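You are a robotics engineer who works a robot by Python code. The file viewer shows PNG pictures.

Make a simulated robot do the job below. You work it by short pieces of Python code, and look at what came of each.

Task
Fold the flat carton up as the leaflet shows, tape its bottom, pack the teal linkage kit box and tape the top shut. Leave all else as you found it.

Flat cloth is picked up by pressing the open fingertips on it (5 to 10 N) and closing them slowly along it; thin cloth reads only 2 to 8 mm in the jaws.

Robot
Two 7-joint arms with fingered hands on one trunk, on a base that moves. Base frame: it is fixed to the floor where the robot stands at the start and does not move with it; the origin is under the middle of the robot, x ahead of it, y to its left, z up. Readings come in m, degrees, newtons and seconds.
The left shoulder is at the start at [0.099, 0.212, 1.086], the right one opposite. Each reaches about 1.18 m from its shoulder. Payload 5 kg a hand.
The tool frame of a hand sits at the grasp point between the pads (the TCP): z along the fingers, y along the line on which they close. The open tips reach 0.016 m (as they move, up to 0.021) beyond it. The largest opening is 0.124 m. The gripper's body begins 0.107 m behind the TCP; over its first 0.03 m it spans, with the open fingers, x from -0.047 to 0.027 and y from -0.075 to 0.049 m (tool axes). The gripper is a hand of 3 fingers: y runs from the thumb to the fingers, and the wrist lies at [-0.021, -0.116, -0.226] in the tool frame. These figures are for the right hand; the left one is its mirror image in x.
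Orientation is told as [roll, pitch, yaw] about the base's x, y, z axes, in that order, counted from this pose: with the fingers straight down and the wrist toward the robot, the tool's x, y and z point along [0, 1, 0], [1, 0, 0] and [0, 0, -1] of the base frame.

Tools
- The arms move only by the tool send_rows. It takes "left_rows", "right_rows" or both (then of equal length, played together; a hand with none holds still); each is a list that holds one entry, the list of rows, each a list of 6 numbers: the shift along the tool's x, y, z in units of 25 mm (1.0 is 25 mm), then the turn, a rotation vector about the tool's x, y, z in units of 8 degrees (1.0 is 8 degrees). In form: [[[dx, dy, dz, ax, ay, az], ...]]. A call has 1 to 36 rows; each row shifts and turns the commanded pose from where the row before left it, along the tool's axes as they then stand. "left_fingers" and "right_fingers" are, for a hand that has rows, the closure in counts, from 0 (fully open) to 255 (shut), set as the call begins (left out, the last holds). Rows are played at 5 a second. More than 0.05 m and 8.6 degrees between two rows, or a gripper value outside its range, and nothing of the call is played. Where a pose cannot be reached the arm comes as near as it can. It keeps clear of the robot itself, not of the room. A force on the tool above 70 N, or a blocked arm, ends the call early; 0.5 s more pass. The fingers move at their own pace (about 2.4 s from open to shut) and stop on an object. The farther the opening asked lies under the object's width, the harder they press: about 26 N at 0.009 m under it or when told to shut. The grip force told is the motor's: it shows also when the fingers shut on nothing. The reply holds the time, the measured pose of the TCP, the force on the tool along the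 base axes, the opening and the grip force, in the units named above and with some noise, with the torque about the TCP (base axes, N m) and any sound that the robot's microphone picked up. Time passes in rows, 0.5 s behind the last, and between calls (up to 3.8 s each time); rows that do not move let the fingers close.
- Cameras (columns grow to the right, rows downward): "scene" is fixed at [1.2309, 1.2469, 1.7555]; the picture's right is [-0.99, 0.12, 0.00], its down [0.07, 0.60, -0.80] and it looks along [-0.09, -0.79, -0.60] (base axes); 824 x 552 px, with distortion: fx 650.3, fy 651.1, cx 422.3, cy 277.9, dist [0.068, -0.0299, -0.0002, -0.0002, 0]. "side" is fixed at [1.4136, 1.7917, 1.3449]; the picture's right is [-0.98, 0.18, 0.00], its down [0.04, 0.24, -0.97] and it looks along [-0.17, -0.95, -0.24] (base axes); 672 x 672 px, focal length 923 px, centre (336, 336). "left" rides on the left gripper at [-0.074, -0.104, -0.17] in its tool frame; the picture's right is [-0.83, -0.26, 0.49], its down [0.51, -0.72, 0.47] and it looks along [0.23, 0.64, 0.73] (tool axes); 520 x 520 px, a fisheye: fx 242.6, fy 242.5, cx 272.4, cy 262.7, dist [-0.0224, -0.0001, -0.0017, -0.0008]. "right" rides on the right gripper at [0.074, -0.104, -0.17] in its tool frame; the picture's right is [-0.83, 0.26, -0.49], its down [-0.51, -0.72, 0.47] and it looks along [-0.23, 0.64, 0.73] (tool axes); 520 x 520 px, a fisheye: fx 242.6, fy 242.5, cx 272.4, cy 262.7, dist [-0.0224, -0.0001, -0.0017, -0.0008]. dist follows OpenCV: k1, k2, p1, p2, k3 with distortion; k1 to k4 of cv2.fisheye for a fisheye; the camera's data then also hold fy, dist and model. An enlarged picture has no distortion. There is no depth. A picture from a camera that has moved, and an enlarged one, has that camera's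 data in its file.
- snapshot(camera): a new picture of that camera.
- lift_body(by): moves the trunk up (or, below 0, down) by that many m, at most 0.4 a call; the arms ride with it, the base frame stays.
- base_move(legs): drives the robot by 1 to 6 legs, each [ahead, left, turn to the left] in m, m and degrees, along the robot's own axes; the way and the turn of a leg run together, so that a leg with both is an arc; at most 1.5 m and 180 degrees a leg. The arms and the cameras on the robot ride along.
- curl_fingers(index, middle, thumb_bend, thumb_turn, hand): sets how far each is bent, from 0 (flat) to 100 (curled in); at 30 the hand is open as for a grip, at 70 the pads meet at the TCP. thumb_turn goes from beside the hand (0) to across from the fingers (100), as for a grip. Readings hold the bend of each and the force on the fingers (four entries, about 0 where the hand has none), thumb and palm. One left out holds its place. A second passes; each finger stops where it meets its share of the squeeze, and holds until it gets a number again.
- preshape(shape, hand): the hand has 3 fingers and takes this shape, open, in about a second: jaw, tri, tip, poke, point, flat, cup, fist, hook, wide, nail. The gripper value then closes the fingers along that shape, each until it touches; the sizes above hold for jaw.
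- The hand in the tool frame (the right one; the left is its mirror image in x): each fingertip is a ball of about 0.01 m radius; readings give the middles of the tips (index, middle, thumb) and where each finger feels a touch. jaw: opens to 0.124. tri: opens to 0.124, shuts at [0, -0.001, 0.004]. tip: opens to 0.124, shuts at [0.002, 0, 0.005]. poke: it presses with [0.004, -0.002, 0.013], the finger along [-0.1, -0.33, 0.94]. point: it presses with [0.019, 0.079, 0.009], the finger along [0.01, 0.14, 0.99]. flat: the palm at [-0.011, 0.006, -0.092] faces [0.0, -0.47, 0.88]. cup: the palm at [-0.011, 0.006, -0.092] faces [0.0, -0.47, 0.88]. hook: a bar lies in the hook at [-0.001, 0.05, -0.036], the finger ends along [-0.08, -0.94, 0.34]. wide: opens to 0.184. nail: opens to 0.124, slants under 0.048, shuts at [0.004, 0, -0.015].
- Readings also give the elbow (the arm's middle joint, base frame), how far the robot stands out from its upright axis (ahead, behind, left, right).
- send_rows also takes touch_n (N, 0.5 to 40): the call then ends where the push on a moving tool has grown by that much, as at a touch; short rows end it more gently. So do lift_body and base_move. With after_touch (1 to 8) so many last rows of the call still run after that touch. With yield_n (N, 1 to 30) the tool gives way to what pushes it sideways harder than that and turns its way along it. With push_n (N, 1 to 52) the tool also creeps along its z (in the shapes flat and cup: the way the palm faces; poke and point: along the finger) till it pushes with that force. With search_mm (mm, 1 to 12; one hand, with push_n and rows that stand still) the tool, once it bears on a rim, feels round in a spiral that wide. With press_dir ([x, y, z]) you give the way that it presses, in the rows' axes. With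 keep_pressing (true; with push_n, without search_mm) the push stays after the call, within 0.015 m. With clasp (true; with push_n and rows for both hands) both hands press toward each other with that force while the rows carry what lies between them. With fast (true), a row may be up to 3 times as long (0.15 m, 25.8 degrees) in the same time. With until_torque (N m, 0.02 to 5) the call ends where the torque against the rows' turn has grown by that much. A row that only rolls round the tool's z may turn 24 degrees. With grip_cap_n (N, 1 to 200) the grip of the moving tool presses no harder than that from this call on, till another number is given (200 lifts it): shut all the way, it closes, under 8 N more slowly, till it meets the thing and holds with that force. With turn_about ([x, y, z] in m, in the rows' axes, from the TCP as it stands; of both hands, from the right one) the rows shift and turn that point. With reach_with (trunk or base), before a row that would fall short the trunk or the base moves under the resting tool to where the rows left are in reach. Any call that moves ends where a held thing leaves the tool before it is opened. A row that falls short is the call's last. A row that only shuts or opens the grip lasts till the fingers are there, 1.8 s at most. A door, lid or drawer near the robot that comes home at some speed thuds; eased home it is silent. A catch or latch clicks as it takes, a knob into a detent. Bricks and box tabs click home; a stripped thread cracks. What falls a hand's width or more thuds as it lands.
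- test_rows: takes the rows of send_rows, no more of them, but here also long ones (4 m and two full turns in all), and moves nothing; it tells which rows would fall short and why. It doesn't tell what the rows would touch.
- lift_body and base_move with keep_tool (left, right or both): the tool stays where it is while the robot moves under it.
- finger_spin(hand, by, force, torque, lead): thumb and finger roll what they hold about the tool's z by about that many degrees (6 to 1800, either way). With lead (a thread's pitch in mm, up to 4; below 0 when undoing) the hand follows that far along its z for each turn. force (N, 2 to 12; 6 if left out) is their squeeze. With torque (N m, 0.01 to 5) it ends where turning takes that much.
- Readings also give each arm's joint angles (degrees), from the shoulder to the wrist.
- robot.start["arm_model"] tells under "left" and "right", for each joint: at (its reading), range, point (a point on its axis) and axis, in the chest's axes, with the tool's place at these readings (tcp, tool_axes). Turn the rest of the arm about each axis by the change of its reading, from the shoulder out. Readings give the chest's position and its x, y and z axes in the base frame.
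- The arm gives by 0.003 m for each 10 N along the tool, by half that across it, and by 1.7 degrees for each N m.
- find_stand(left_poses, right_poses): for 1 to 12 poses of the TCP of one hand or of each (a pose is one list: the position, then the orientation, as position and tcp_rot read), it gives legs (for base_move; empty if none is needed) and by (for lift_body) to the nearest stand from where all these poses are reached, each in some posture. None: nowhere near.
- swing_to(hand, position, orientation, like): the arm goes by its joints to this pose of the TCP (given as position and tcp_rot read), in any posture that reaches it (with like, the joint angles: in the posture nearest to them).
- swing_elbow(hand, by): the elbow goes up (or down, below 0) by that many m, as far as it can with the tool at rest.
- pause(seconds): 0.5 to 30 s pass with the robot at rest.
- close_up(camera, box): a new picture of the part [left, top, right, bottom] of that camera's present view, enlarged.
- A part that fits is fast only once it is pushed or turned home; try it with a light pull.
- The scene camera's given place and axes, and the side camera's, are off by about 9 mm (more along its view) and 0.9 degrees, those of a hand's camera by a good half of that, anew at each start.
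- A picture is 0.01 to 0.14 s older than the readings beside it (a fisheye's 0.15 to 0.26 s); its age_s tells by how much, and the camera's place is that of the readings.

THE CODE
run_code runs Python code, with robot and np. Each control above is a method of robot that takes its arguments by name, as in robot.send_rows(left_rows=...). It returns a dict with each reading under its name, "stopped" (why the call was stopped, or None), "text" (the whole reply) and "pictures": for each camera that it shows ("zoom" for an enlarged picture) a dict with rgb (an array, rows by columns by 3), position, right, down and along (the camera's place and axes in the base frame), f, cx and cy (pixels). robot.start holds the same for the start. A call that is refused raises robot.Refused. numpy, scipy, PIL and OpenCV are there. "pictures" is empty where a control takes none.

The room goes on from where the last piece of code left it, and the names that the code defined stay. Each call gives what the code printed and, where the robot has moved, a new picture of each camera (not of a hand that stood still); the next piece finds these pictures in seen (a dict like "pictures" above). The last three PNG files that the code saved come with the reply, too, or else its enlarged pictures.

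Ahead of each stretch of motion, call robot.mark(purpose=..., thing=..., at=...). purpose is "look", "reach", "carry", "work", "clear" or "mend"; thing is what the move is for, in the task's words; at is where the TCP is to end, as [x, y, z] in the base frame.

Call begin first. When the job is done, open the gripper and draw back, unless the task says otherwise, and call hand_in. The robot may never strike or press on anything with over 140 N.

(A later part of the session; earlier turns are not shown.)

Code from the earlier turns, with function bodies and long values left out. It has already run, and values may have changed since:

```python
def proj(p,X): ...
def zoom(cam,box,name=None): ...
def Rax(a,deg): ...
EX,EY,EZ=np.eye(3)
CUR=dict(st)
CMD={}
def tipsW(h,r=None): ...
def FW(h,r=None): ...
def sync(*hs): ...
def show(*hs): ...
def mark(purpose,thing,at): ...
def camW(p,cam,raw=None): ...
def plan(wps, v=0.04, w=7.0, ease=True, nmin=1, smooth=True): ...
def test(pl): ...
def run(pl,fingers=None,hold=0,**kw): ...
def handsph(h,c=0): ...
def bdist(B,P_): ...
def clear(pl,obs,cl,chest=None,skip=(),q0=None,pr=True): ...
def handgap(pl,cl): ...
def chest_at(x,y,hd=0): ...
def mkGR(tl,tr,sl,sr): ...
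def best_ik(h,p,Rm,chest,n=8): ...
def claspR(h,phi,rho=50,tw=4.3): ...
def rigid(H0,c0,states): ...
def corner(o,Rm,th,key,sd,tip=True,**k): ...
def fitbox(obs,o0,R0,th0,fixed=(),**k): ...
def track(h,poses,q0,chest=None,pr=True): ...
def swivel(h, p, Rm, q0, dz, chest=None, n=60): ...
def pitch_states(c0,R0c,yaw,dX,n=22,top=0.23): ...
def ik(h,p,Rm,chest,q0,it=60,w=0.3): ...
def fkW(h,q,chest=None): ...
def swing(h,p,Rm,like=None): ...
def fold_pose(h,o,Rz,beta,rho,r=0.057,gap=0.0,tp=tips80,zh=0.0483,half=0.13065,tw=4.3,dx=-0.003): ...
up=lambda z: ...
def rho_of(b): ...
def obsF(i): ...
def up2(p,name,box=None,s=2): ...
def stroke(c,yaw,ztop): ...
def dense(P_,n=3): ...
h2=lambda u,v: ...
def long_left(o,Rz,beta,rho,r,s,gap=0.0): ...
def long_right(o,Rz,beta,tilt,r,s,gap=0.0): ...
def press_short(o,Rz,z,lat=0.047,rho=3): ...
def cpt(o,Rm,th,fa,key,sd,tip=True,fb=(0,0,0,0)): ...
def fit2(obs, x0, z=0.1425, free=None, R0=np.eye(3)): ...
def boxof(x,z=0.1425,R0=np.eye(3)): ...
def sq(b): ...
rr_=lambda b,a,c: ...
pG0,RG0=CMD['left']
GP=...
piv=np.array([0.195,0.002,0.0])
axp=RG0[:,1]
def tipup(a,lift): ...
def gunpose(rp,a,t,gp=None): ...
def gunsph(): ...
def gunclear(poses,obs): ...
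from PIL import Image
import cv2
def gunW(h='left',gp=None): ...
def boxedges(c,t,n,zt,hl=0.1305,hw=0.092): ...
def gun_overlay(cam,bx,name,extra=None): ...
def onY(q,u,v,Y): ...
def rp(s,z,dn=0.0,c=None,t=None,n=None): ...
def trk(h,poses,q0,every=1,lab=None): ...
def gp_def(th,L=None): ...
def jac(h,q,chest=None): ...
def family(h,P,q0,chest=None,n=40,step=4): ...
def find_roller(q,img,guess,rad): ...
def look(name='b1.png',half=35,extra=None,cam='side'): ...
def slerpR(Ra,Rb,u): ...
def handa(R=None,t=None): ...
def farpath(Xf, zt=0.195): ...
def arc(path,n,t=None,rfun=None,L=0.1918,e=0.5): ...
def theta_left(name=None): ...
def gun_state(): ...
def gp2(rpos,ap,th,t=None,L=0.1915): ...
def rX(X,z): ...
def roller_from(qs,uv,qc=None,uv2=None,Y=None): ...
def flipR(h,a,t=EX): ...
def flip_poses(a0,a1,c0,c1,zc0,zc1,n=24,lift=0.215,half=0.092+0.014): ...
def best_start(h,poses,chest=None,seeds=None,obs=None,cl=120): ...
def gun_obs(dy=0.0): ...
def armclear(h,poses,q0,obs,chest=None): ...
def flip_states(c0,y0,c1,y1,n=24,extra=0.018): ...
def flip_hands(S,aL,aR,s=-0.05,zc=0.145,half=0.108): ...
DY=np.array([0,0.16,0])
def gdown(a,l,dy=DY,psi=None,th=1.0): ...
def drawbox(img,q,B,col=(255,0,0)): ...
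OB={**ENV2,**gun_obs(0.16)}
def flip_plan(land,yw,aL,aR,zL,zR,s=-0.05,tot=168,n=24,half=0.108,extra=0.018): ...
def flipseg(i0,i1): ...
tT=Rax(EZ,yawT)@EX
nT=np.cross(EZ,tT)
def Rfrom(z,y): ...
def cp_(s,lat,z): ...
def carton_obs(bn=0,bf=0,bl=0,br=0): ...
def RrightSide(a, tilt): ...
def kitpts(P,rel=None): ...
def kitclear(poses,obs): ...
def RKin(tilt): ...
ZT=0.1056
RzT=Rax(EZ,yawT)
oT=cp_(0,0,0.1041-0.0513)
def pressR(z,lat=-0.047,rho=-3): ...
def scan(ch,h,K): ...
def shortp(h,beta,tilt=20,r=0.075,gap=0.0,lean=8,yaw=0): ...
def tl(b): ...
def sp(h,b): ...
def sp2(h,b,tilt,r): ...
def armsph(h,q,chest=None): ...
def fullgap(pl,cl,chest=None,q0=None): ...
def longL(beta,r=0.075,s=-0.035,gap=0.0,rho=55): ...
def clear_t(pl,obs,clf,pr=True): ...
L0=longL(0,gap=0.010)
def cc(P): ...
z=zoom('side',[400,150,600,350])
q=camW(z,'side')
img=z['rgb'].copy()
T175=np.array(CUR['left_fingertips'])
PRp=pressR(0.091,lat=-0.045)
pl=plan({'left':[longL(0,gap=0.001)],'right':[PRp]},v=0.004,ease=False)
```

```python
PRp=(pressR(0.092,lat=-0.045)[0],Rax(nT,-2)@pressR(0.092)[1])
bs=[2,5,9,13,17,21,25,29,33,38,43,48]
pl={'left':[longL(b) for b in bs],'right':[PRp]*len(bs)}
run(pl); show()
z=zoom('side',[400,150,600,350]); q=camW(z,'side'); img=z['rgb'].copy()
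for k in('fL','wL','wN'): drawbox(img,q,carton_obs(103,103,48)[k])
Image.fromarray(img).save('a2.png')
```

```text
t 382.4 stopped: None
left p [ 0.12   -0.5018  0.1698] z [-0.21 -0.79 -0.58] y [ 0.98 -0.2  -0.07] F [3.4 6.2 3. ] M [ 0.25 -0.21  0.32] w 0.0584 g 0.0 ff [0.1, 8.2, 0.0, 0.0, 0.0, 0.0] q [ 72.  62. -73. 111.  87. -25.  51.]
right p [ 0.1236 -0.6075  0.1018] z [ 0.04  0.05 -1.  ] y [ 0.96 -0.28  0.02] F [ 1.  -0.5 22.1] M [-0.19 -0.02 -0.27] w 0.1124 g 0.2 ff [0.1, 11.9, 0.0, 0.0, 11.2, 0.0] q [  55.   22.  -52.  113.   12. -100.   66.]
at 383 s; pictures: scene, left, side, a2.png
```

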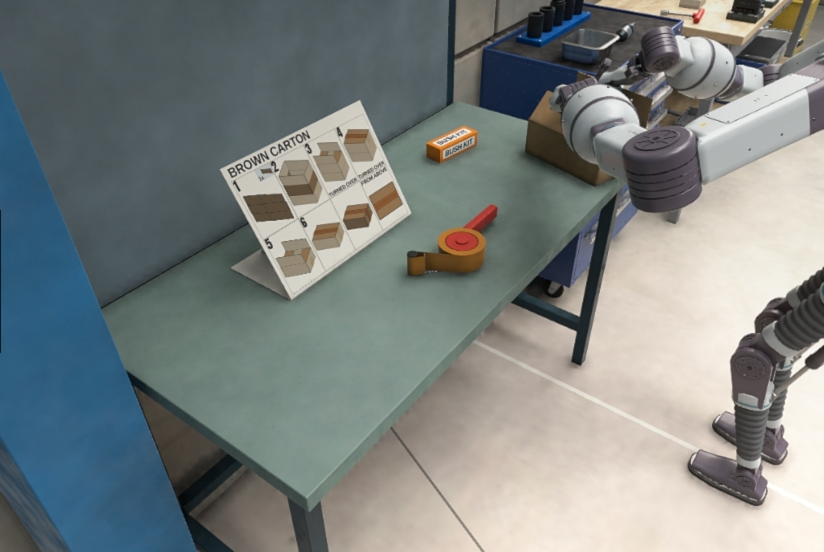

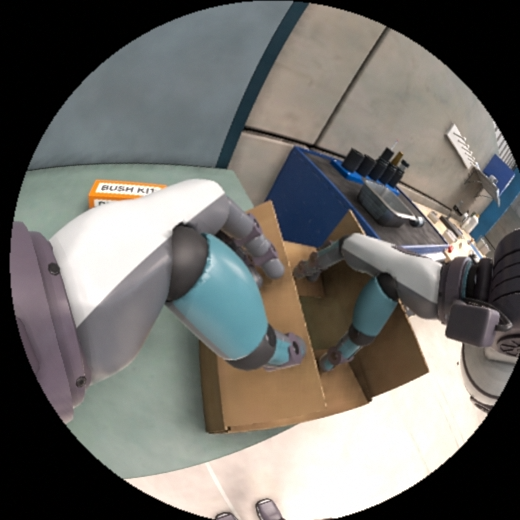

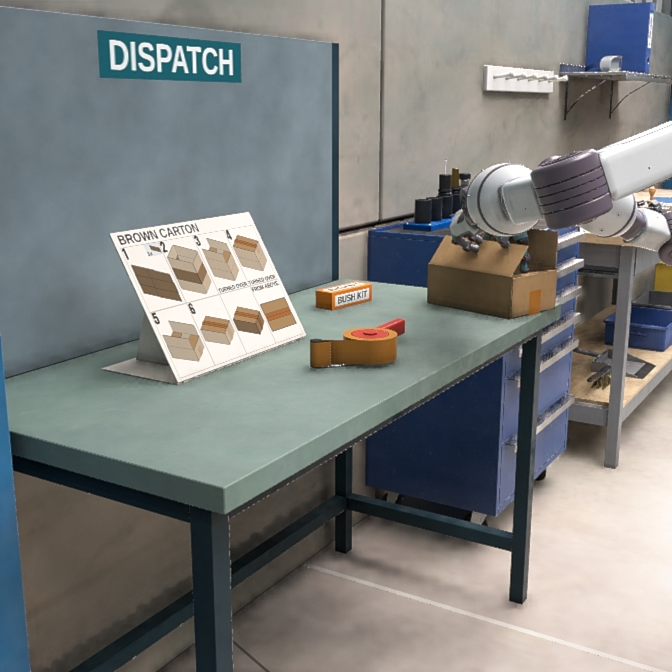

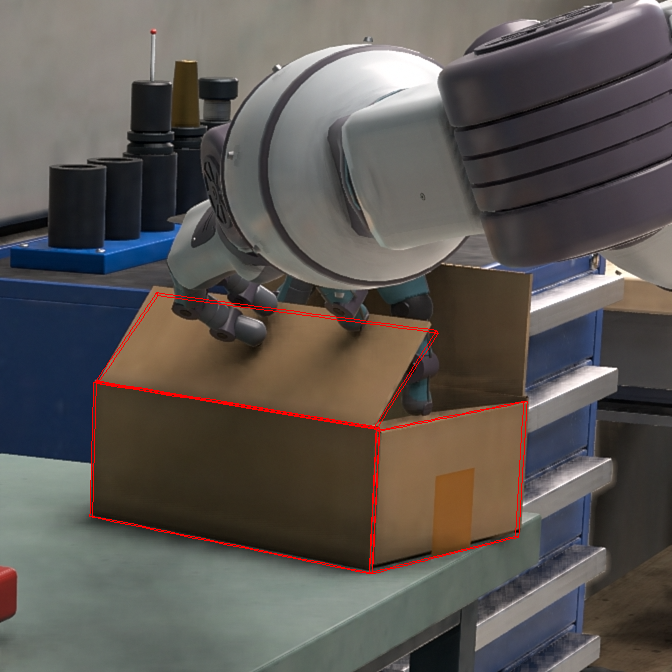

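```python
bs=[53,59,65,71,77,82,86,89,91]
pl={'left':[longL(b,r=np.interp(b,[48,91],[0.075,0.078])) for b in bs]}
print(fullgap({'left':pl['left'],'right':[PRp]*len(bs)},{'left':140,'right':0}))
run(pl); show(); print(cc(tipsW('left')))
```

```text
(0.037, 7, 33, 27)
t 386.9 stopped: None
left p [ 0.1097 -0.5379  0.1372] z [-0.21 -0.79 -0.58] y [ 0.98 -0.21 -0.07] F [-0.4  1.9  4.6] M [ 0.03 -0.17  0.07] w 0.0576 g 0.2 ff [0.0, 4.4, 0.1, 0.0, 0.1, 0.0] q [ 69.  58. -74. 111.  79. -23.  57.]
right p [ 0.1213 -0.608   0.1019] z [ 0.04  0.05 -1.  ] y [ 0.96 -0.28  0.02] F [-1.8 -0.4 21.9] M [-0.22 -0.04 -0.2 ] w 0.1105 g 0.0 ff [0.0, 12.2, 0.0, 0.1, 10.8, 0.0] q [  55.   22.  -52.  113.   12. -100.   66.]
[[ 0.0052  0.0107  0.139 ]
 [ 0.0035  0.0243  0.1194]
 [-0.0738  0.0119  0.1375]]
at 387 s; pictures: scene, left, side
```

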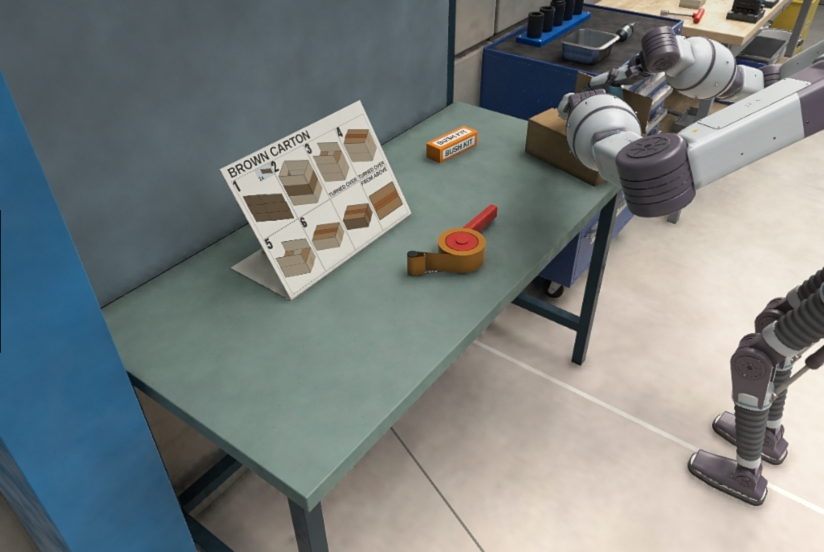

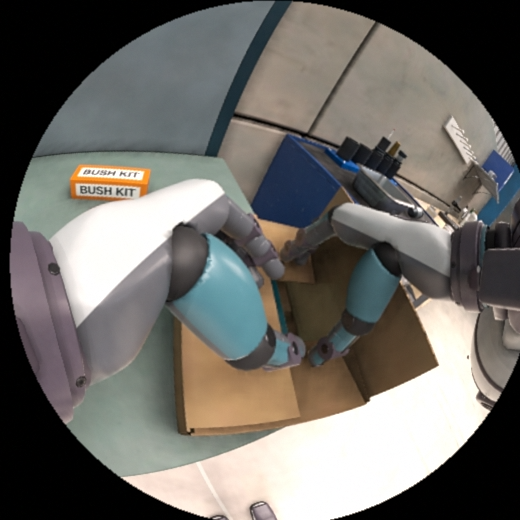

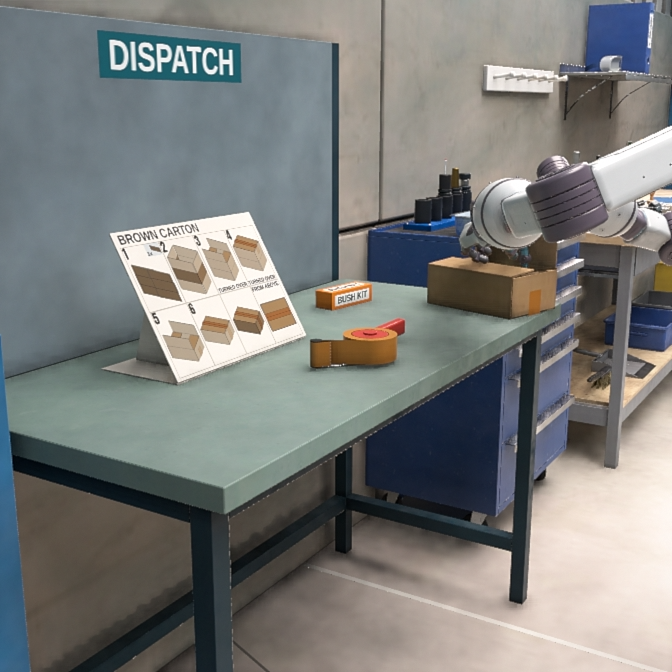

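```python
LH=(CMD['left'][0]-EZ*0.010,CMD['left'][1])
R0=long_right(oT,RzT,0,35,0.074,0.025,gap=0.008)
pR,RR_=CMD['right']
wR=[(cp_(0,-0.046,0.15),RR_),(cp_(0.003,-0.055,0.215),slerpR(RR_,R0[1],0.12)),(cp_(0.015,-0.075,0.243),slerpR(RR_,R0[1],0.5)),(R0[0]+EZ*0.028-nT*0.004,slerpR(RR_,R0[1],0.88)),R0]
pl=plan({'right':wR},v=0.03,w=7.8); n=len(pl['right']); print(n,cc(R0[0]))
pl['left']=[(CMD['left'][0]-EZ*0.010*min(1,(i+1)/3),CMD['left'][1]) for i in range(n)]
CL=carton_obs(90,90,90,0)
clear_t({'right':pl['right'][1:]},CL,{'right':lambda i:min(156,(i+1)*21)})
print(fullgap(pl,{'left':140,'right':60}),fullgap(pl,{'left':140,'right':156}))
Q=track('right',pl['right'],CUR['right_joint angles']); print(armclear('right',pl['right'],CUR['right_joint angles'],{**OB,**CL})[0]); test(pl)
def lR(b): return long_right(oT,RzT,b,np.interp(b,[0,45,90],[35,30,0]),np.interp(b,[0,45,90],[0.074,0.072,0.056]),np.interp(b,[0,42,75,90],[0.025,0.025,0.08,0.08]))
bs=np.r_[0:91:5]
fr={'right':[lR(b) for b in bs],'left':[LH]*len(bs)}
print(fullgap(fr,{'left':140,'right':156},q0={'right':Q[-1]})); track('right',fr['right'],Q[-1])
for b,P in zip(bs[::2],fr['right'][::2]):
    S_=handsph('right',156); P_=P[0]+S_[:,:3]@P[1].T; O=carton_obs(90,90,90,b)
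    d=bdist(O['fR'],P_)-S_[:,3]
    print(b,cc(P[0]),'thumb %.3f'%d[24:34].min(),int(d[24:34].argmin()),'fingers %.3f'%d[:24].min(),'rest %.3f'%d[34:].min(),'fL %.3f'%(bdist(O['fL'],P_)-S_[:,3]).min(),handgap({'left':[LH],'right':[P]},{'left':140,'right':156}))
print(armclear('right',fr['right'],Q[-1],OB)[0]); clear({'right':fr['right']},OB,{'right':156},q0={'right':Q[-1]})
```

```text
17 [ 0.025  -0.0855  0.2012]
right [((0.005, 0, 33), 'fN'), ((0.007, 0, 23), 'fF'), ((0.009, 15, 33), 'fR'), ((0.022, 0, 23), 'wR'), ((0.029, 0, 11), 'fL')]
(0.036, 0, 33, 30) (0.035, 0, 33, 27)
right end [ 55.  40. -38.  99. 107. -54. -53.] max step 15 min|q6| 46 max err 0.000 margins [109.  45.  95.  22.  57.  11. 106.]
[('fR', (0.056, 0, 5)), ('wR', (0.13, 0, 4)), ('wN', (0.133, 0, 4))]
17 rows: every row is in reach
(0.015, 13, 6, 11)
right end [ 76.  25. -60.  82.  81. -69. -34.] max step 2 min|q6| 53 max err 0.000 margins [ 94.  48.  87.  45.  58.  46. 120.]
0 [ 0.025  -0.0775  0.2012] thumb 0.001 9 fingers 0.037 rest 0.092 fL 0.110 (0.088, 0)
10 [ 0.025  -0.0641  0.2014] thumb 0.001 9 fingers 0.036 rest 0.095 fL 0.105 (0.079, 0)
20 [ 0.025  -0.0509  0.1993] thumb 0.001 9 fingers 0.035 rest 0.097 fL 0.095 (0.069, 0)
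30 [ 0.025  -0.0382  0.195 ] thumb 0.001 9 fingers 0.035 rest 0.100 fL 0.083 (0.058, 0)
40 [ 0.025  -0.0264  0.1888] thumb 0.001 9 fingers 0.036 rest 0.103 fL 0.071 (0.046, 0)
50 [ 0.0383 -0.016   0.1783] thumb 0.001 9 fingers 0.035 rest 0.104 fL 0.059 (0.029, 0)
60 [ 0.055  -0.0082  0.1643] thumb 0.001 9 fingers 0.033 rest 0.104 fL 0.047 (0.016, 0)
70 [ 0.0717 -0.003   0.1497] thumb 0.001 9 fingers 0.030 rest 0.105 fL 0.037 (0.017, 0)
80 [ 0.08   -0.0003  0.1352] thumb 0.001 9 fingers 0.027 rest 0.106 fL 0.018 (0.018, 0)
90 [0.08   0.     0.1211] thumb 0.001 9 fingers 0.025 rest 0.107 fL 0.000 (0.016, 0)
[('cab', (0.143, 14, 4)), ('table', (0.264, 18, 4)), ('bush', (0.387, 18, 1))]
right [((0.106, 18, 11), 'table'), ((0.129, 12, 43), 'cab'), ((0.205, 18, 20), 'bush'), ((0.344, 18, 16), 'teal'), ((0.386, 18, 4), 'handle')] margin (45, 0.0, 0) maxerr 0.0 [ 75.  25. -60.  82.  80. -69. -34.]
at 389 s; pictures: scene, side
```

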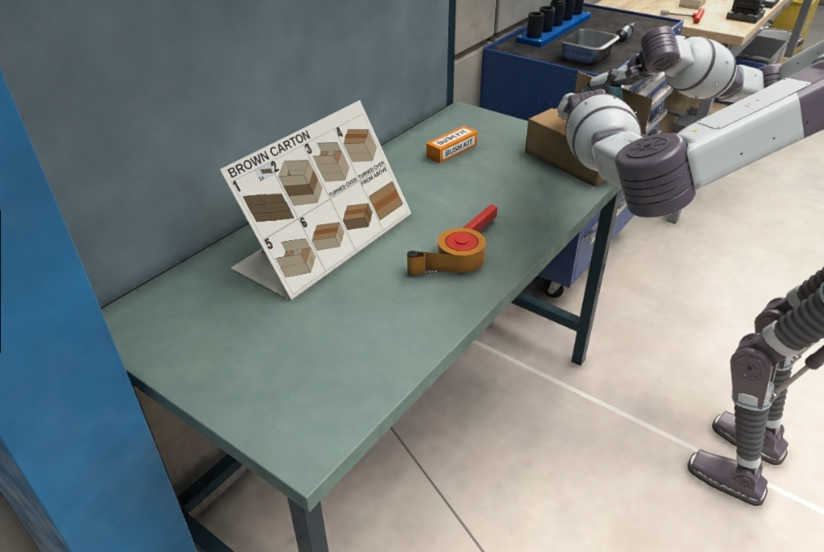

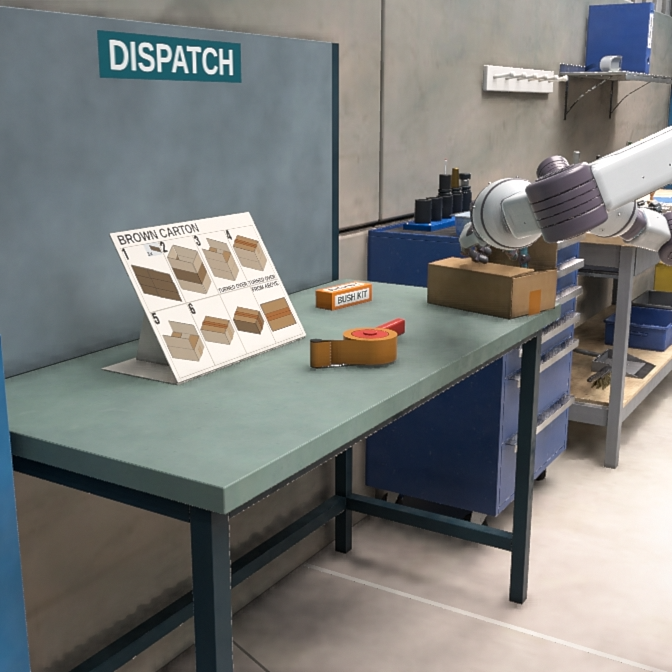

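```python
mark('reach','carton top long flap',R0[0])
run(pl,fingers={'right':156}); show(); print(cc(tipsW('left')),cc(tipsW('right')))
```

```text
t 393.9 stopped: None
left p [ 0.1101 -0.5391  0.1319] z [-0.21 -0.79 -0.57] y [ 0.98 -0.21 -0.06] F [-2.1  0.3 14.1] M [-0.05 -0.44  0.  ] w 0.0575 g 0.0 ff [0.1, 14.2, 0.0, 0.0, 0.1, 0.1] q [ 69.  58. -74. 110.  78. -22.  56.]
right p [ 0.1382 -0.6557  0.1971] z [ 0.14  0.57 -0.81] y [0.23 0.78 0.58] F [-0.4 -0.3 -0.7] M [ 0.01 -0.   -0.01] w 0.0495 g 0.1 ff [0.1, 0.0, 0.0, 0.0, 0.0, 0.0] q [ 52.  38. -34.  99. 105. -57. -52.]
[[ 0.0058  0.0097  0.1342]
 [ 0.0033  0.0234  0.1137]
 [-0.0732  0.011   0.1318]] [[ 0.0174 -0.0586  0.2118]
 [ 0.041  -0.0582  0.2128]
 [ 0.0243 -0.1145  0.1747]]
at 394 s; pictures: scene, right, left, side
```

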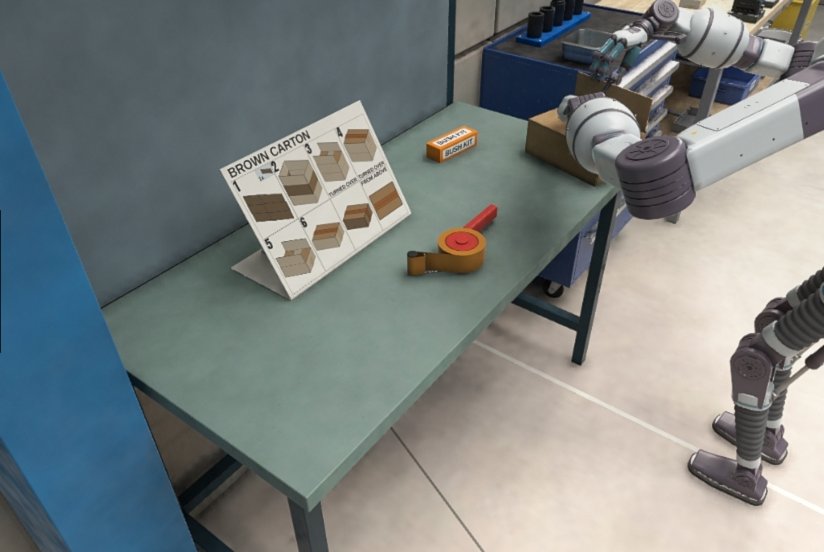

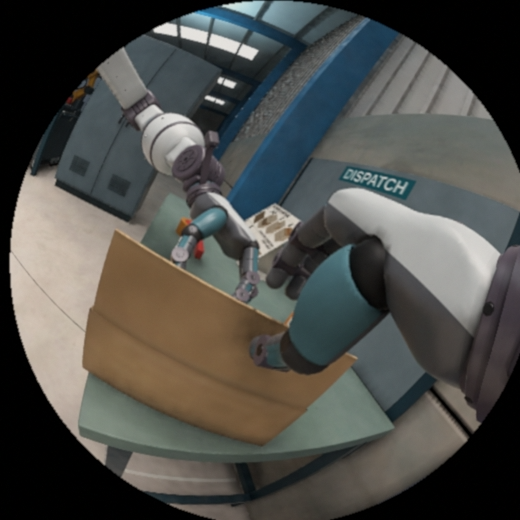

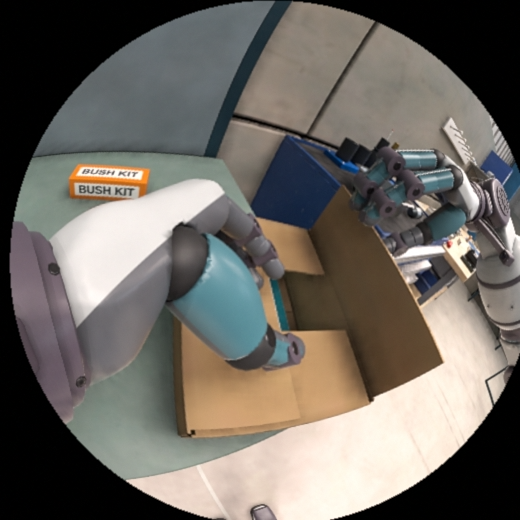

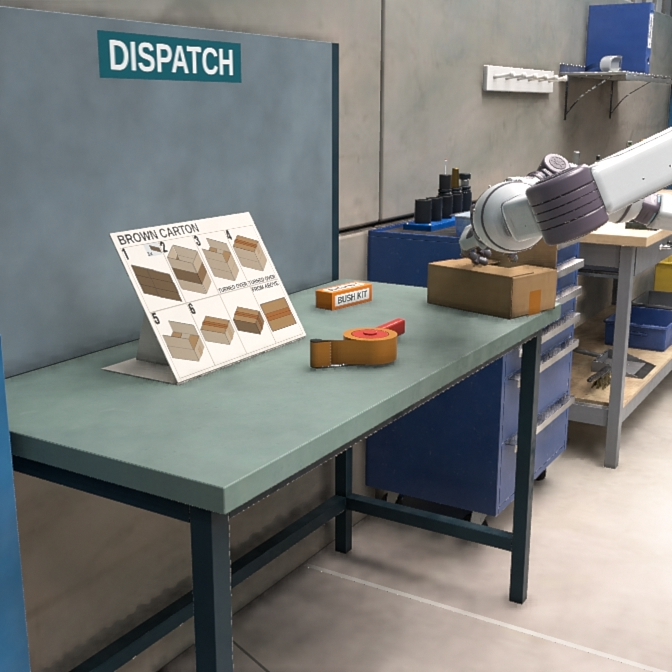

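```python
sync('right')
LH=(CMD['left'][0]-EZ*0.002,CMD['left'][1])
def lR(b): return long_right(oT,RzT,b,np.interp(b,[0,45,90],[35,30,0]),np.interp(b,[0,45,90],[0.075,0.073,0.056]),np.interp(b,[0,40,68,90],[0.022,0.022,0.083,0.083]))
bs=[0,4,8,12,16,20,24,28,32,36,40]
pl={'right':[long_right(oT,RzT,0,35,0.074,0.023,gap=0.005)]+[lR(b) for b in bs]}; pl['left']=[LH]*len(pl['right'])
mark('work','carton top long flap',lR(90)[0])
run(pl); show()
z=zoom('side',[400,150,600,350]); q=camW(z,'side'); img=z['rgb'].copy()
for k in('fL','wL','wN','fR'): drawbox(img,q,carton_obs(90,90,90,40)[k])
Image.fromarray(img).save('a2.png')
```

```text
t 396.7 stopped: None
left p [ 0.1102 -0.539   0.1322] z [-0.2  -0.79 -0.57] y [ 0.98 -0.21 -0.06] F [-2.6  2.1 17.8] M [-0.08 -0.51  0.02] w 0.0572 g 0.1 ff [0.0, 17.6, 0.1, 0.0, 0.1, 0.1] q [ 69.  58. -74. 110.  78. -22.  56.]
right p [ 0.1516 -0.5969  0.1913] z [ 0.14  0.48 -0.87] y [0.23 0.84 0.5 ] F [-2.2 -6.5  1.4] M [-0.25  0.11  0.04] w 0.0482 g 0.1 ff [0.0, 0.1, 0.1, 0.1, 6.1, 0.0] q [ 58.  34. -41.  99.  95. -55. -44.]
at 397 s; pictures: scene, right, side, a2.png
```

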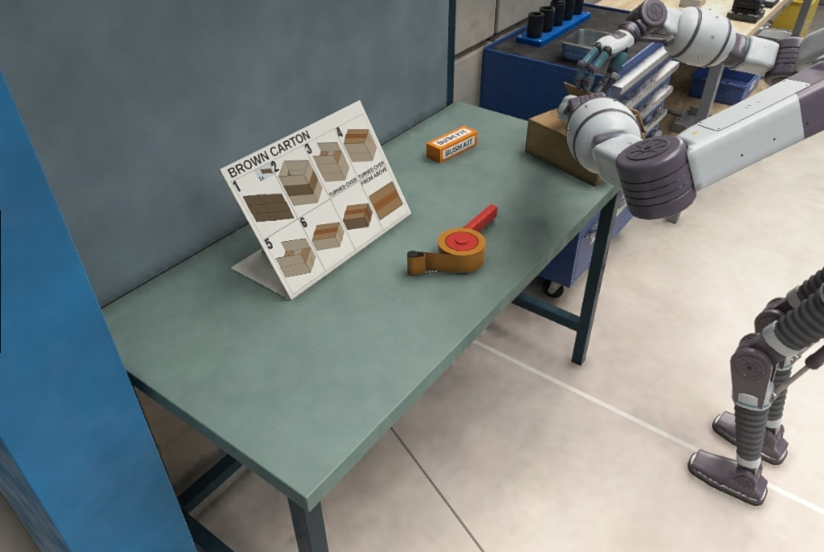

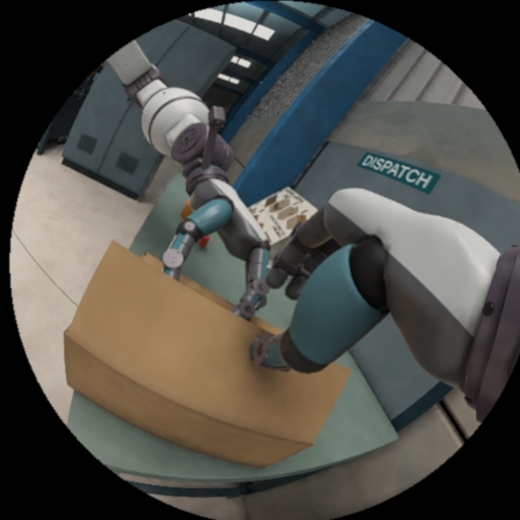

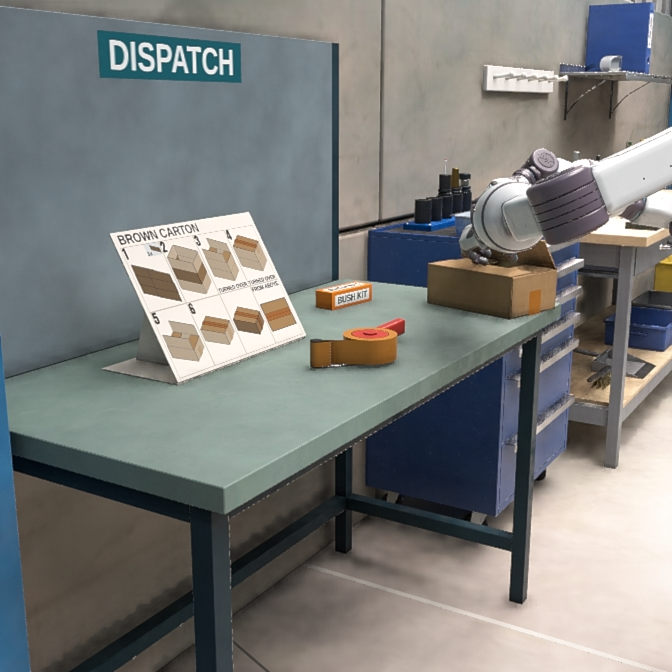

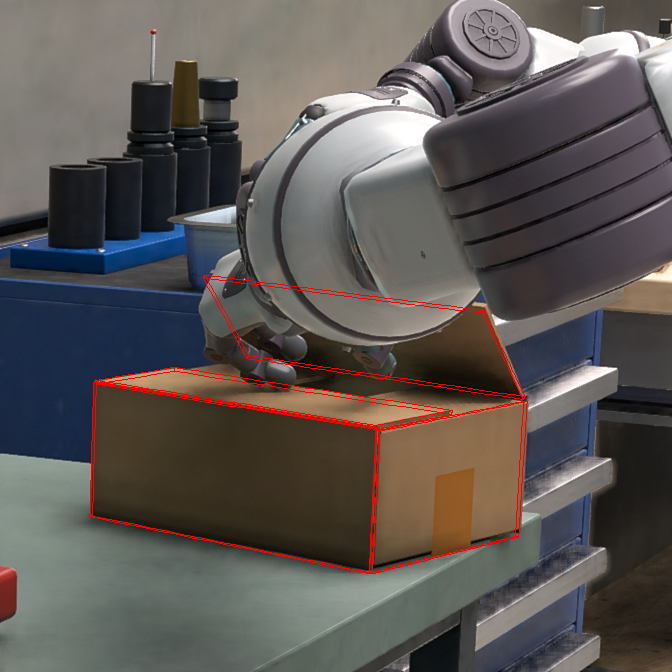

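```python
tipm=tipsW('left')[1]
def rollL(a,dz): Q=Rax(tT,-a); return tipm+Q@(LH[0]-tipm)+EZ*dz,Q@LH[1]
P=rollL(9,0.003); print(cc(P[0]+T175@P[1].T))
bs=[44,48,52,56,60,64,68,72,76,80,83,86,88,90]
pl={'right':[lR(b) for b in bs]+[(lR(90)[0]-EZ*0.003,lR(90)[1])],'left':[rollL(9*min(1,(i+1)/4),0.003*min(1,(i+1)/4)) for i in range(len(bs)+1)]}
print(fullgap(pl,{'left':140,'right':156})); clear({'left':pl['left']},{**OB,**carton_obs(90,90,92,0)},{'left':140},skip=('teal',))
if test(pl):
    run(pl); show(); print(cc(tipsW('left')),cc(tipsW('right')))
```

```text
[[ 0.0037  0.013   0.128 ]
 [ 0.0024  0.0235  0.1059]
 [-0.075   0.0141  0.1276]]
(0.02, 14, 4, 6)
left [((-0.01, 0, 23), 'fL'), ((0.011, 0, 33), 'fN'), ((0.014, 2, 19), 'fF'), ((0.014, 14, 16), 'wL'), ((0.043, 0, 30), 'wN')] margin (35, 0.0, 0) maxerr 0.0 [ 61.  57. -67. 107. 101. -20.  37.]
15 rows: every row is in reach
t 400.1 stopped: None
left p [ 0.1116 -0.5357  0.1314] z [-0.23 -0.87 -0.44] y [ 0.97 -0.22 -0.07] F [ 0.1  3.4 12.7] M [-0.07 -0.43  0.09] w 0.0578 g 0.1 ff [0.0, 13.0, 0.1, 0.1, 0.0, 0.1] q [ 64.  57. -71. 108. 101. -18.  37.]
right p [ 0.2175 -0.5842  0.1203] z [ 0.   -0.01 -1.  ] y [ 0.27  0.96 -0.01] F [-0.   2.9  5.6] M [-0.18  0.1   0.  ] w 0.0485 g 0.0 ff [0.1, 0.0, 0.0, 0.0, 5.4, 0.0] q [ 74.  24. -57.  82.  78. -71. -34.]
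[[ 0.0064  0.0138  0.1347]
 [ 0.0042  0.0251  0.1123]
 [-0.0726  0.0146  0.1321]] [[ 0.0744  0.0347  0.1145]
 [ 0.0979  0.0358  0.1156]
 [ 0.0834 -0.0326  0.1164]]
at 400 s; pictures: scene, right, left, side
```

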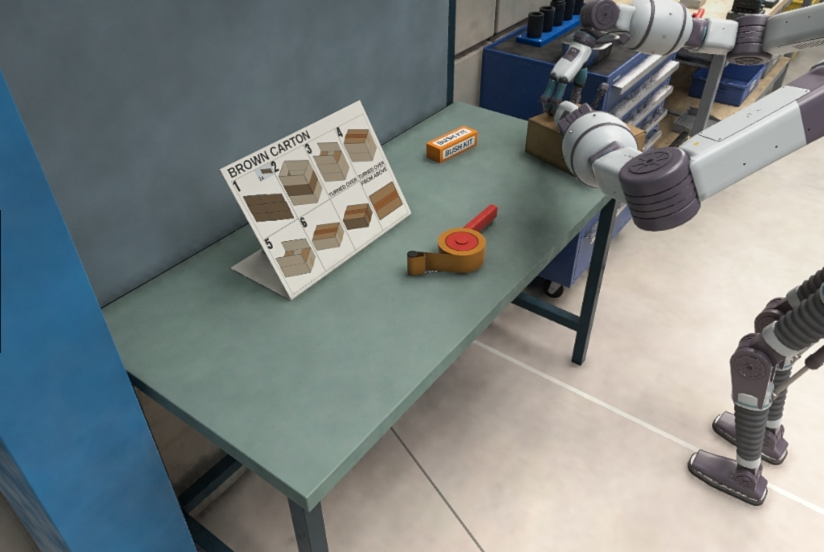

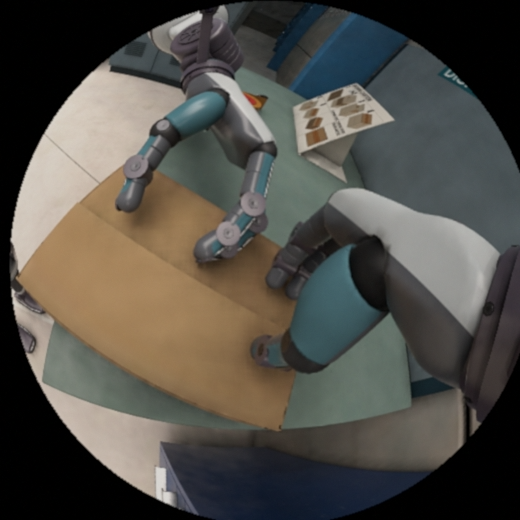

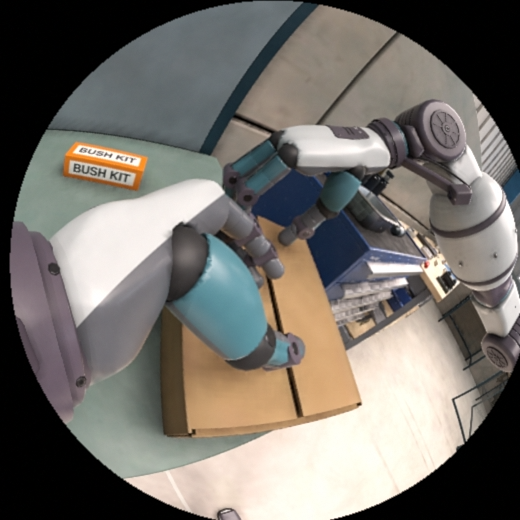

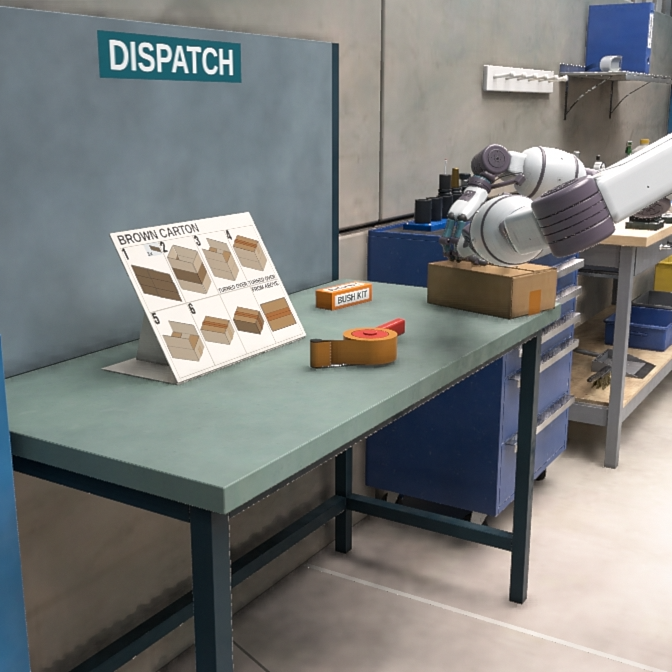

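```python
print(piv,axp,pG0,RG0,DY)
for k in('roll','handle','nose'): print(k,OB[k])
RH=(CMD['right'][0]-EZ*0.0035,CMD['right'][1])
G0=gdown(0,0,psi=0)
pL,RL_=CMD['left']
wL=[(pL+EZ*0.025+nT*0.02,slerpR(RL_,G0[1],0.05)),(np.array([0.135,-0.38,0.19]),slerpR(RL_,G0[1],0.4)),(np.array([0.168,-0.13,0.15]),slerpR(RL_,G0[1],0.88)),(G0[0]+EZ*0.06,G0[1])]
pl=plan({'left':wL},v=0.04,w=7.8); n=len(pl['left']); print(n)
pl['right']=[RH]*n
ENV4={k:v for k,v in OB.items() if k!='teal'}
CB={'carton':(cp_(0,0,ZT/2),np.array([0.133,0.092,ZT/2]),RzT)}
clear({'left':pl['left']+[G0]},{**ENV4,**CB},{'left':140}); print(fullgap(pl,{'left':140,'right':156}))
Q=track('left',pl['left']+[G0],CUR['left_joint angles']); print(armclear('left',pl['left']+[G0],CUR['left_joint angles'],{**ENV4,**CB})[0]); test(pl)
z=zoom('scene',[380,170,540,310]); q=camW(z,'scene'); img=z['rgb'].copy()
def drawgun(img,q,P,th=0,psi=0,col=(0,255,0)):
    p,R=P; R=R@Rax(EY,psi)@Rax(EZ,th)
    def Pp(X): uv=np.array(proj(q,np.array(X))).ravel(); return (int(round(uv[0])),int(round(uv[1])))
    for k,rad in (('roller',0.012),('roll',0.054)):
        for s_ in (-0.025,0.025):
            pts=[Pp(p+R@(GP[k]+np.array([rad*np.cos(a),rad*np.sin(a),s_]))) for a in np.linspace(0,2*np.pi,25)]
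            for a_,b_ in zip(pts[:-1:2],pts[1::2]): cv2.line(img,a_,b_,col if s_<0 else (0,255,255),1)
    drawbox(img,q,(p+R@np.array([-0.04,0.0008,0.0039]),np.array([0.0617,0.0085,0.016]),R),(255,255,0))
    return img
Image.fromarray(drawgun(img,q,G0)).save('a1.png')
z=zoom('side',[295,280,415,400]); q=camW(z,'side'); Image.fromarray(drawgun(z['rgb'].copy(),q,G0)).save('a2.png')
```

```text
[0.195 0.002 0.   ] [0.9967 0.0812 0.0035] [ 0.1739 -0.2037  0.0328] [[-0.0812  0.9967  0.0036]
 [ 0.9967  0.0812 -0.0015]
 [-0.0017  0.0035 -1.    ]] [0.   0.16 0.  ]
roll (array([0.143 , 0.0405, 0.03  ]), array([0.054, 0.054, 0.032]), array([[1., 0., 0.],
       [0., 1., 0.],
       [0., 0., 1.]]))
handle (array([ 0.178, -0.08 ,  0.023]), array([0.015, 0.066, 0.023]), array([[1., 0., 0.],
       [0., 1., 0.],
       [0., 0., 1.]]))
nose (array([0.18, 0.12, 0.03]), array([0.03 , 0.045, 0.03 ]), array([[1., 0., 0.],
       [0., 1., 0.],
       [0., 0., 1.]]))
16
left [((0.002, 0, 23), 'carton'), ((0.007, 16, 23), 'handle'), ((0.007, 16, 23), 'roll'), ((0.017, 16, 23), 'table'), ((0.088, 16, 20), 'nose')] margin (31, 0.0, 4) maxerr 0.0 [ 73.  77. -80.  96.  53. -39.  45.]
(0.018, 0, 4, 4)
left end [ 74.  78. -81.  96.  53. -39.  45.] max step 6 min|q6| 19 max err 0.000 margins [ 88.  67.  66.  31.  65.  66. 117.]
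[('carton', (0.135, 0, 1)), ('roll', (0.144, 16, 1)), ('table', (0.178, 0, 1))]
16 rows: every row is in reach
at 400 s; pictures: scene, side, a1.png, a2.png
```

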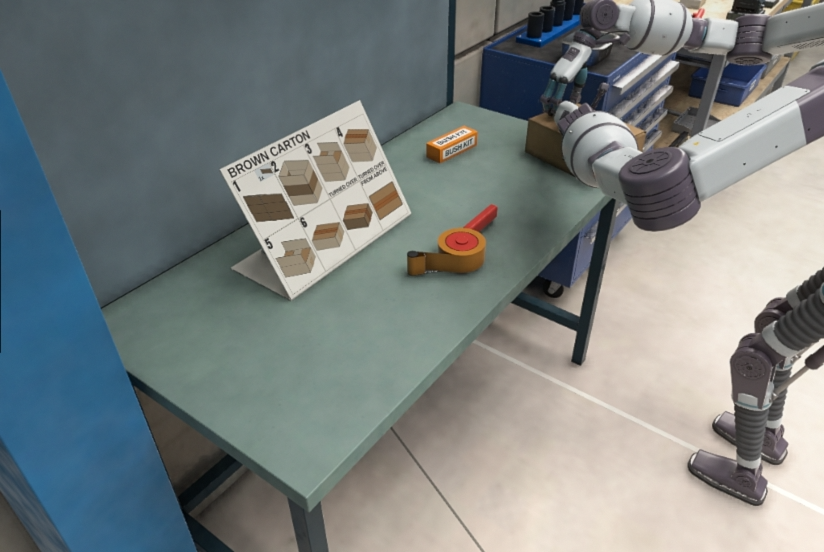

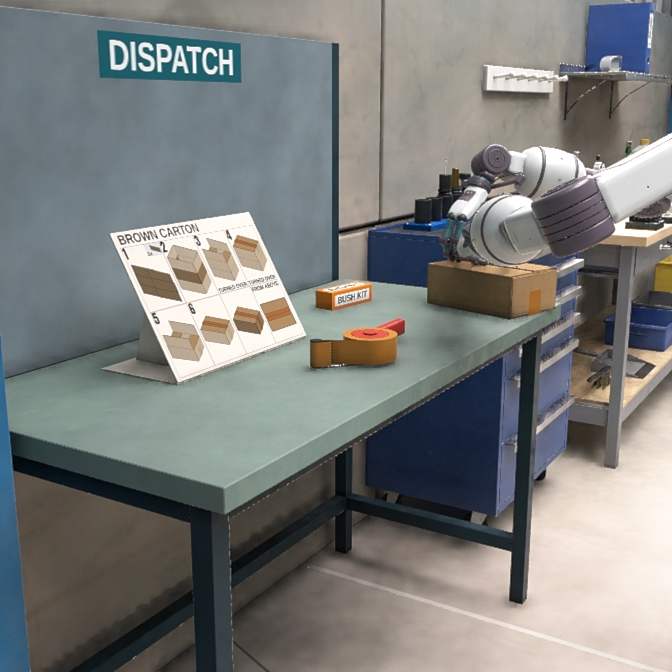

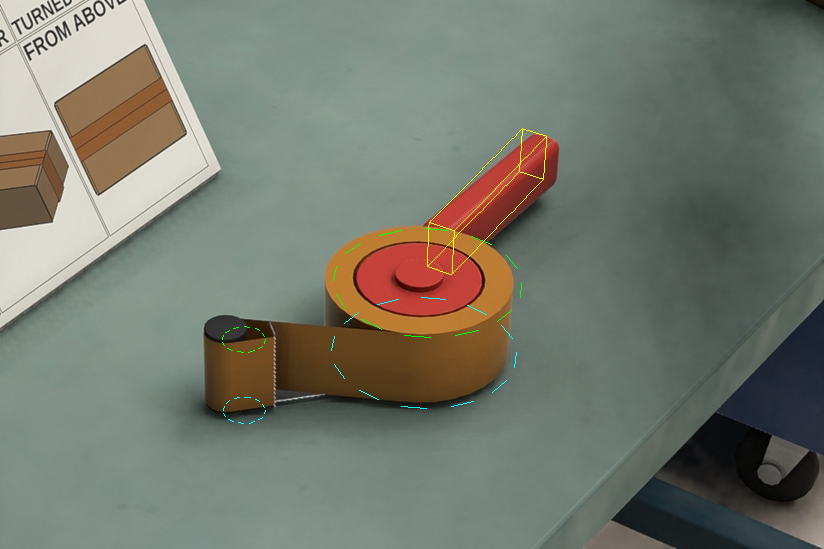

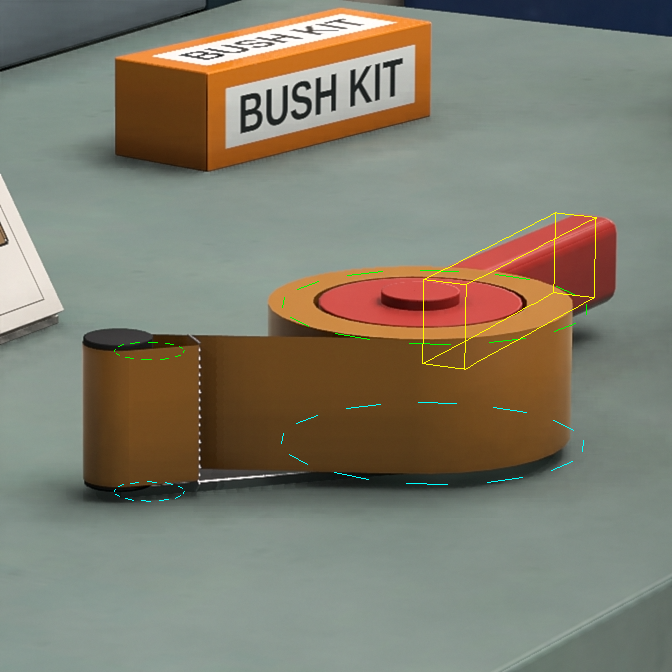

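```python
G0=gdown(0,0,psi=0); G1=(G0[0]+np.array([0.0,-0.002,0.002]),G0[1]@Rax(EZ,3.2))
z=zoom('scene',[380,170,540,310]); q=camW(z,'scene'); Image.fromarray(drawgun(z['rgb'].copy(),q,G1)).save('a1.png')
z=zoom('side',[295,280,415,400]); q=camW(z,'side'); Image.fromarray(drawgun(z['rgb'].copy(),q,G1)).save('a2.png')
```

```text
at 400 s; pictures: a1.png, a2.png
```

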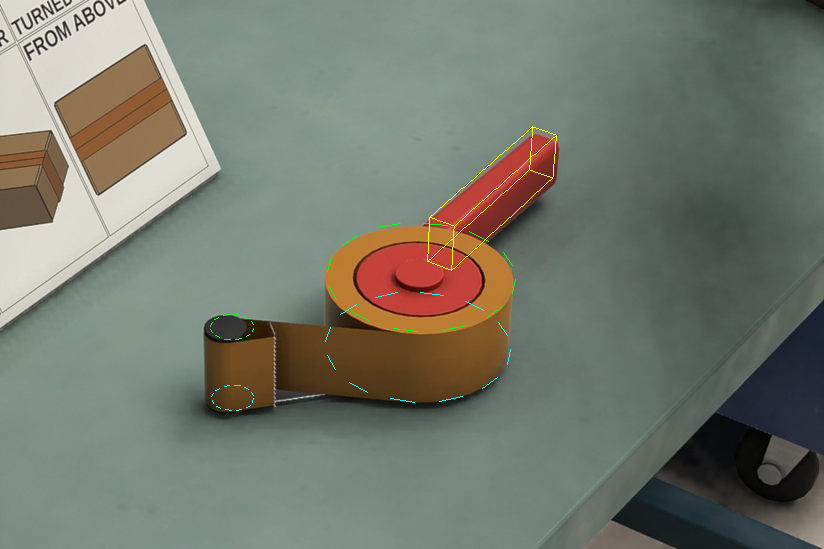

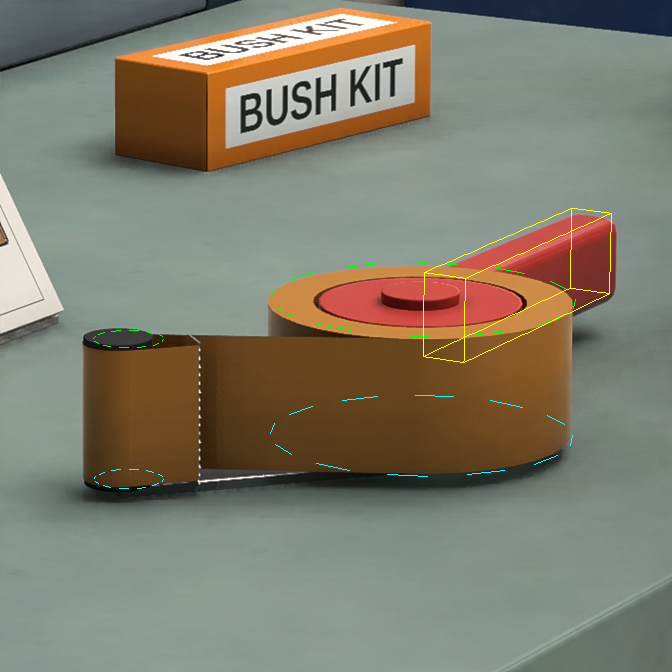

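```python
G1=(G0[0]+np.array([0.0,-0.001,0.0]),G0[1]@Rax(EZ,4.0))
wL=[(pL+EZ*0.028+nT*0.02,slerpR(RL_,G1[1],0.05)),(np.array([0.135,-0.38,0.19]),slerpR(RL_,G1[1],0.4)),(np.array([0.168,-0.13,0.15]),slerpR(RL_,G1[1],0.88)),(G1[0]+EZ*0.05,G1[1])]
pl=plan({'left':wL},v=0.04,w=7.8); n=len(pl['left']); pl['right']=[RH]*n
mark('reach','tape gun',G1[0])
run(pl); show(); print(cc(tipsW('right')))
z=robot.snapshot(camera='left')['pictures']['left']; q=camW(z,'left'); im=drawgun(z['rgb'].copy(),q,G1); Image.fromarray(im[150:450,150:450]).resize((900,900),Image.LANCZOS).save('a1.png')
z=zoom('side',[295,240,455,400]); q=camW(z,'side'); Image.fromarray(drawgun(z['rgb'].copy(),q,G1)).save('a2.png')
```

```text
t 404.4 stopped: None
left p [ 0.1745 -0.0452  0.0841] z [ 0.01 -0.01 -1.  ] y [1.   0.01 0.01] F [ 0.8 -1.   0.3] M [-0.01  0.   -0.01] w 0.0579 g 0.1 ff [0.0, 0.1, 0.0, 0.0, 0.1, 0.0] q [ 78.  80. -80.  98.  61. -40.  36.]
right p [ 0.2179 -0.5856  0.1207] z [ 0. -0. -1.] y [ 0.27  0.96 -0.  ] F [-1.2 -1.3 11.7] M [0.06 0.11 0.06] w 0.0482 g 0.0 ff [6.6, 0.0, 0.0, 0.0, 5.0, 0.1] q [ 74.  24. -57.  82.  78. -71. -34.]
[[ 0.0751  0.0349  0.1155]
 [ 0.0984  0.0346  0.1163]
 [ 0.0834 -0.0339  0.1167]]
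at 404 s; pictures: scene, left, side, a1.png, a2.png
```

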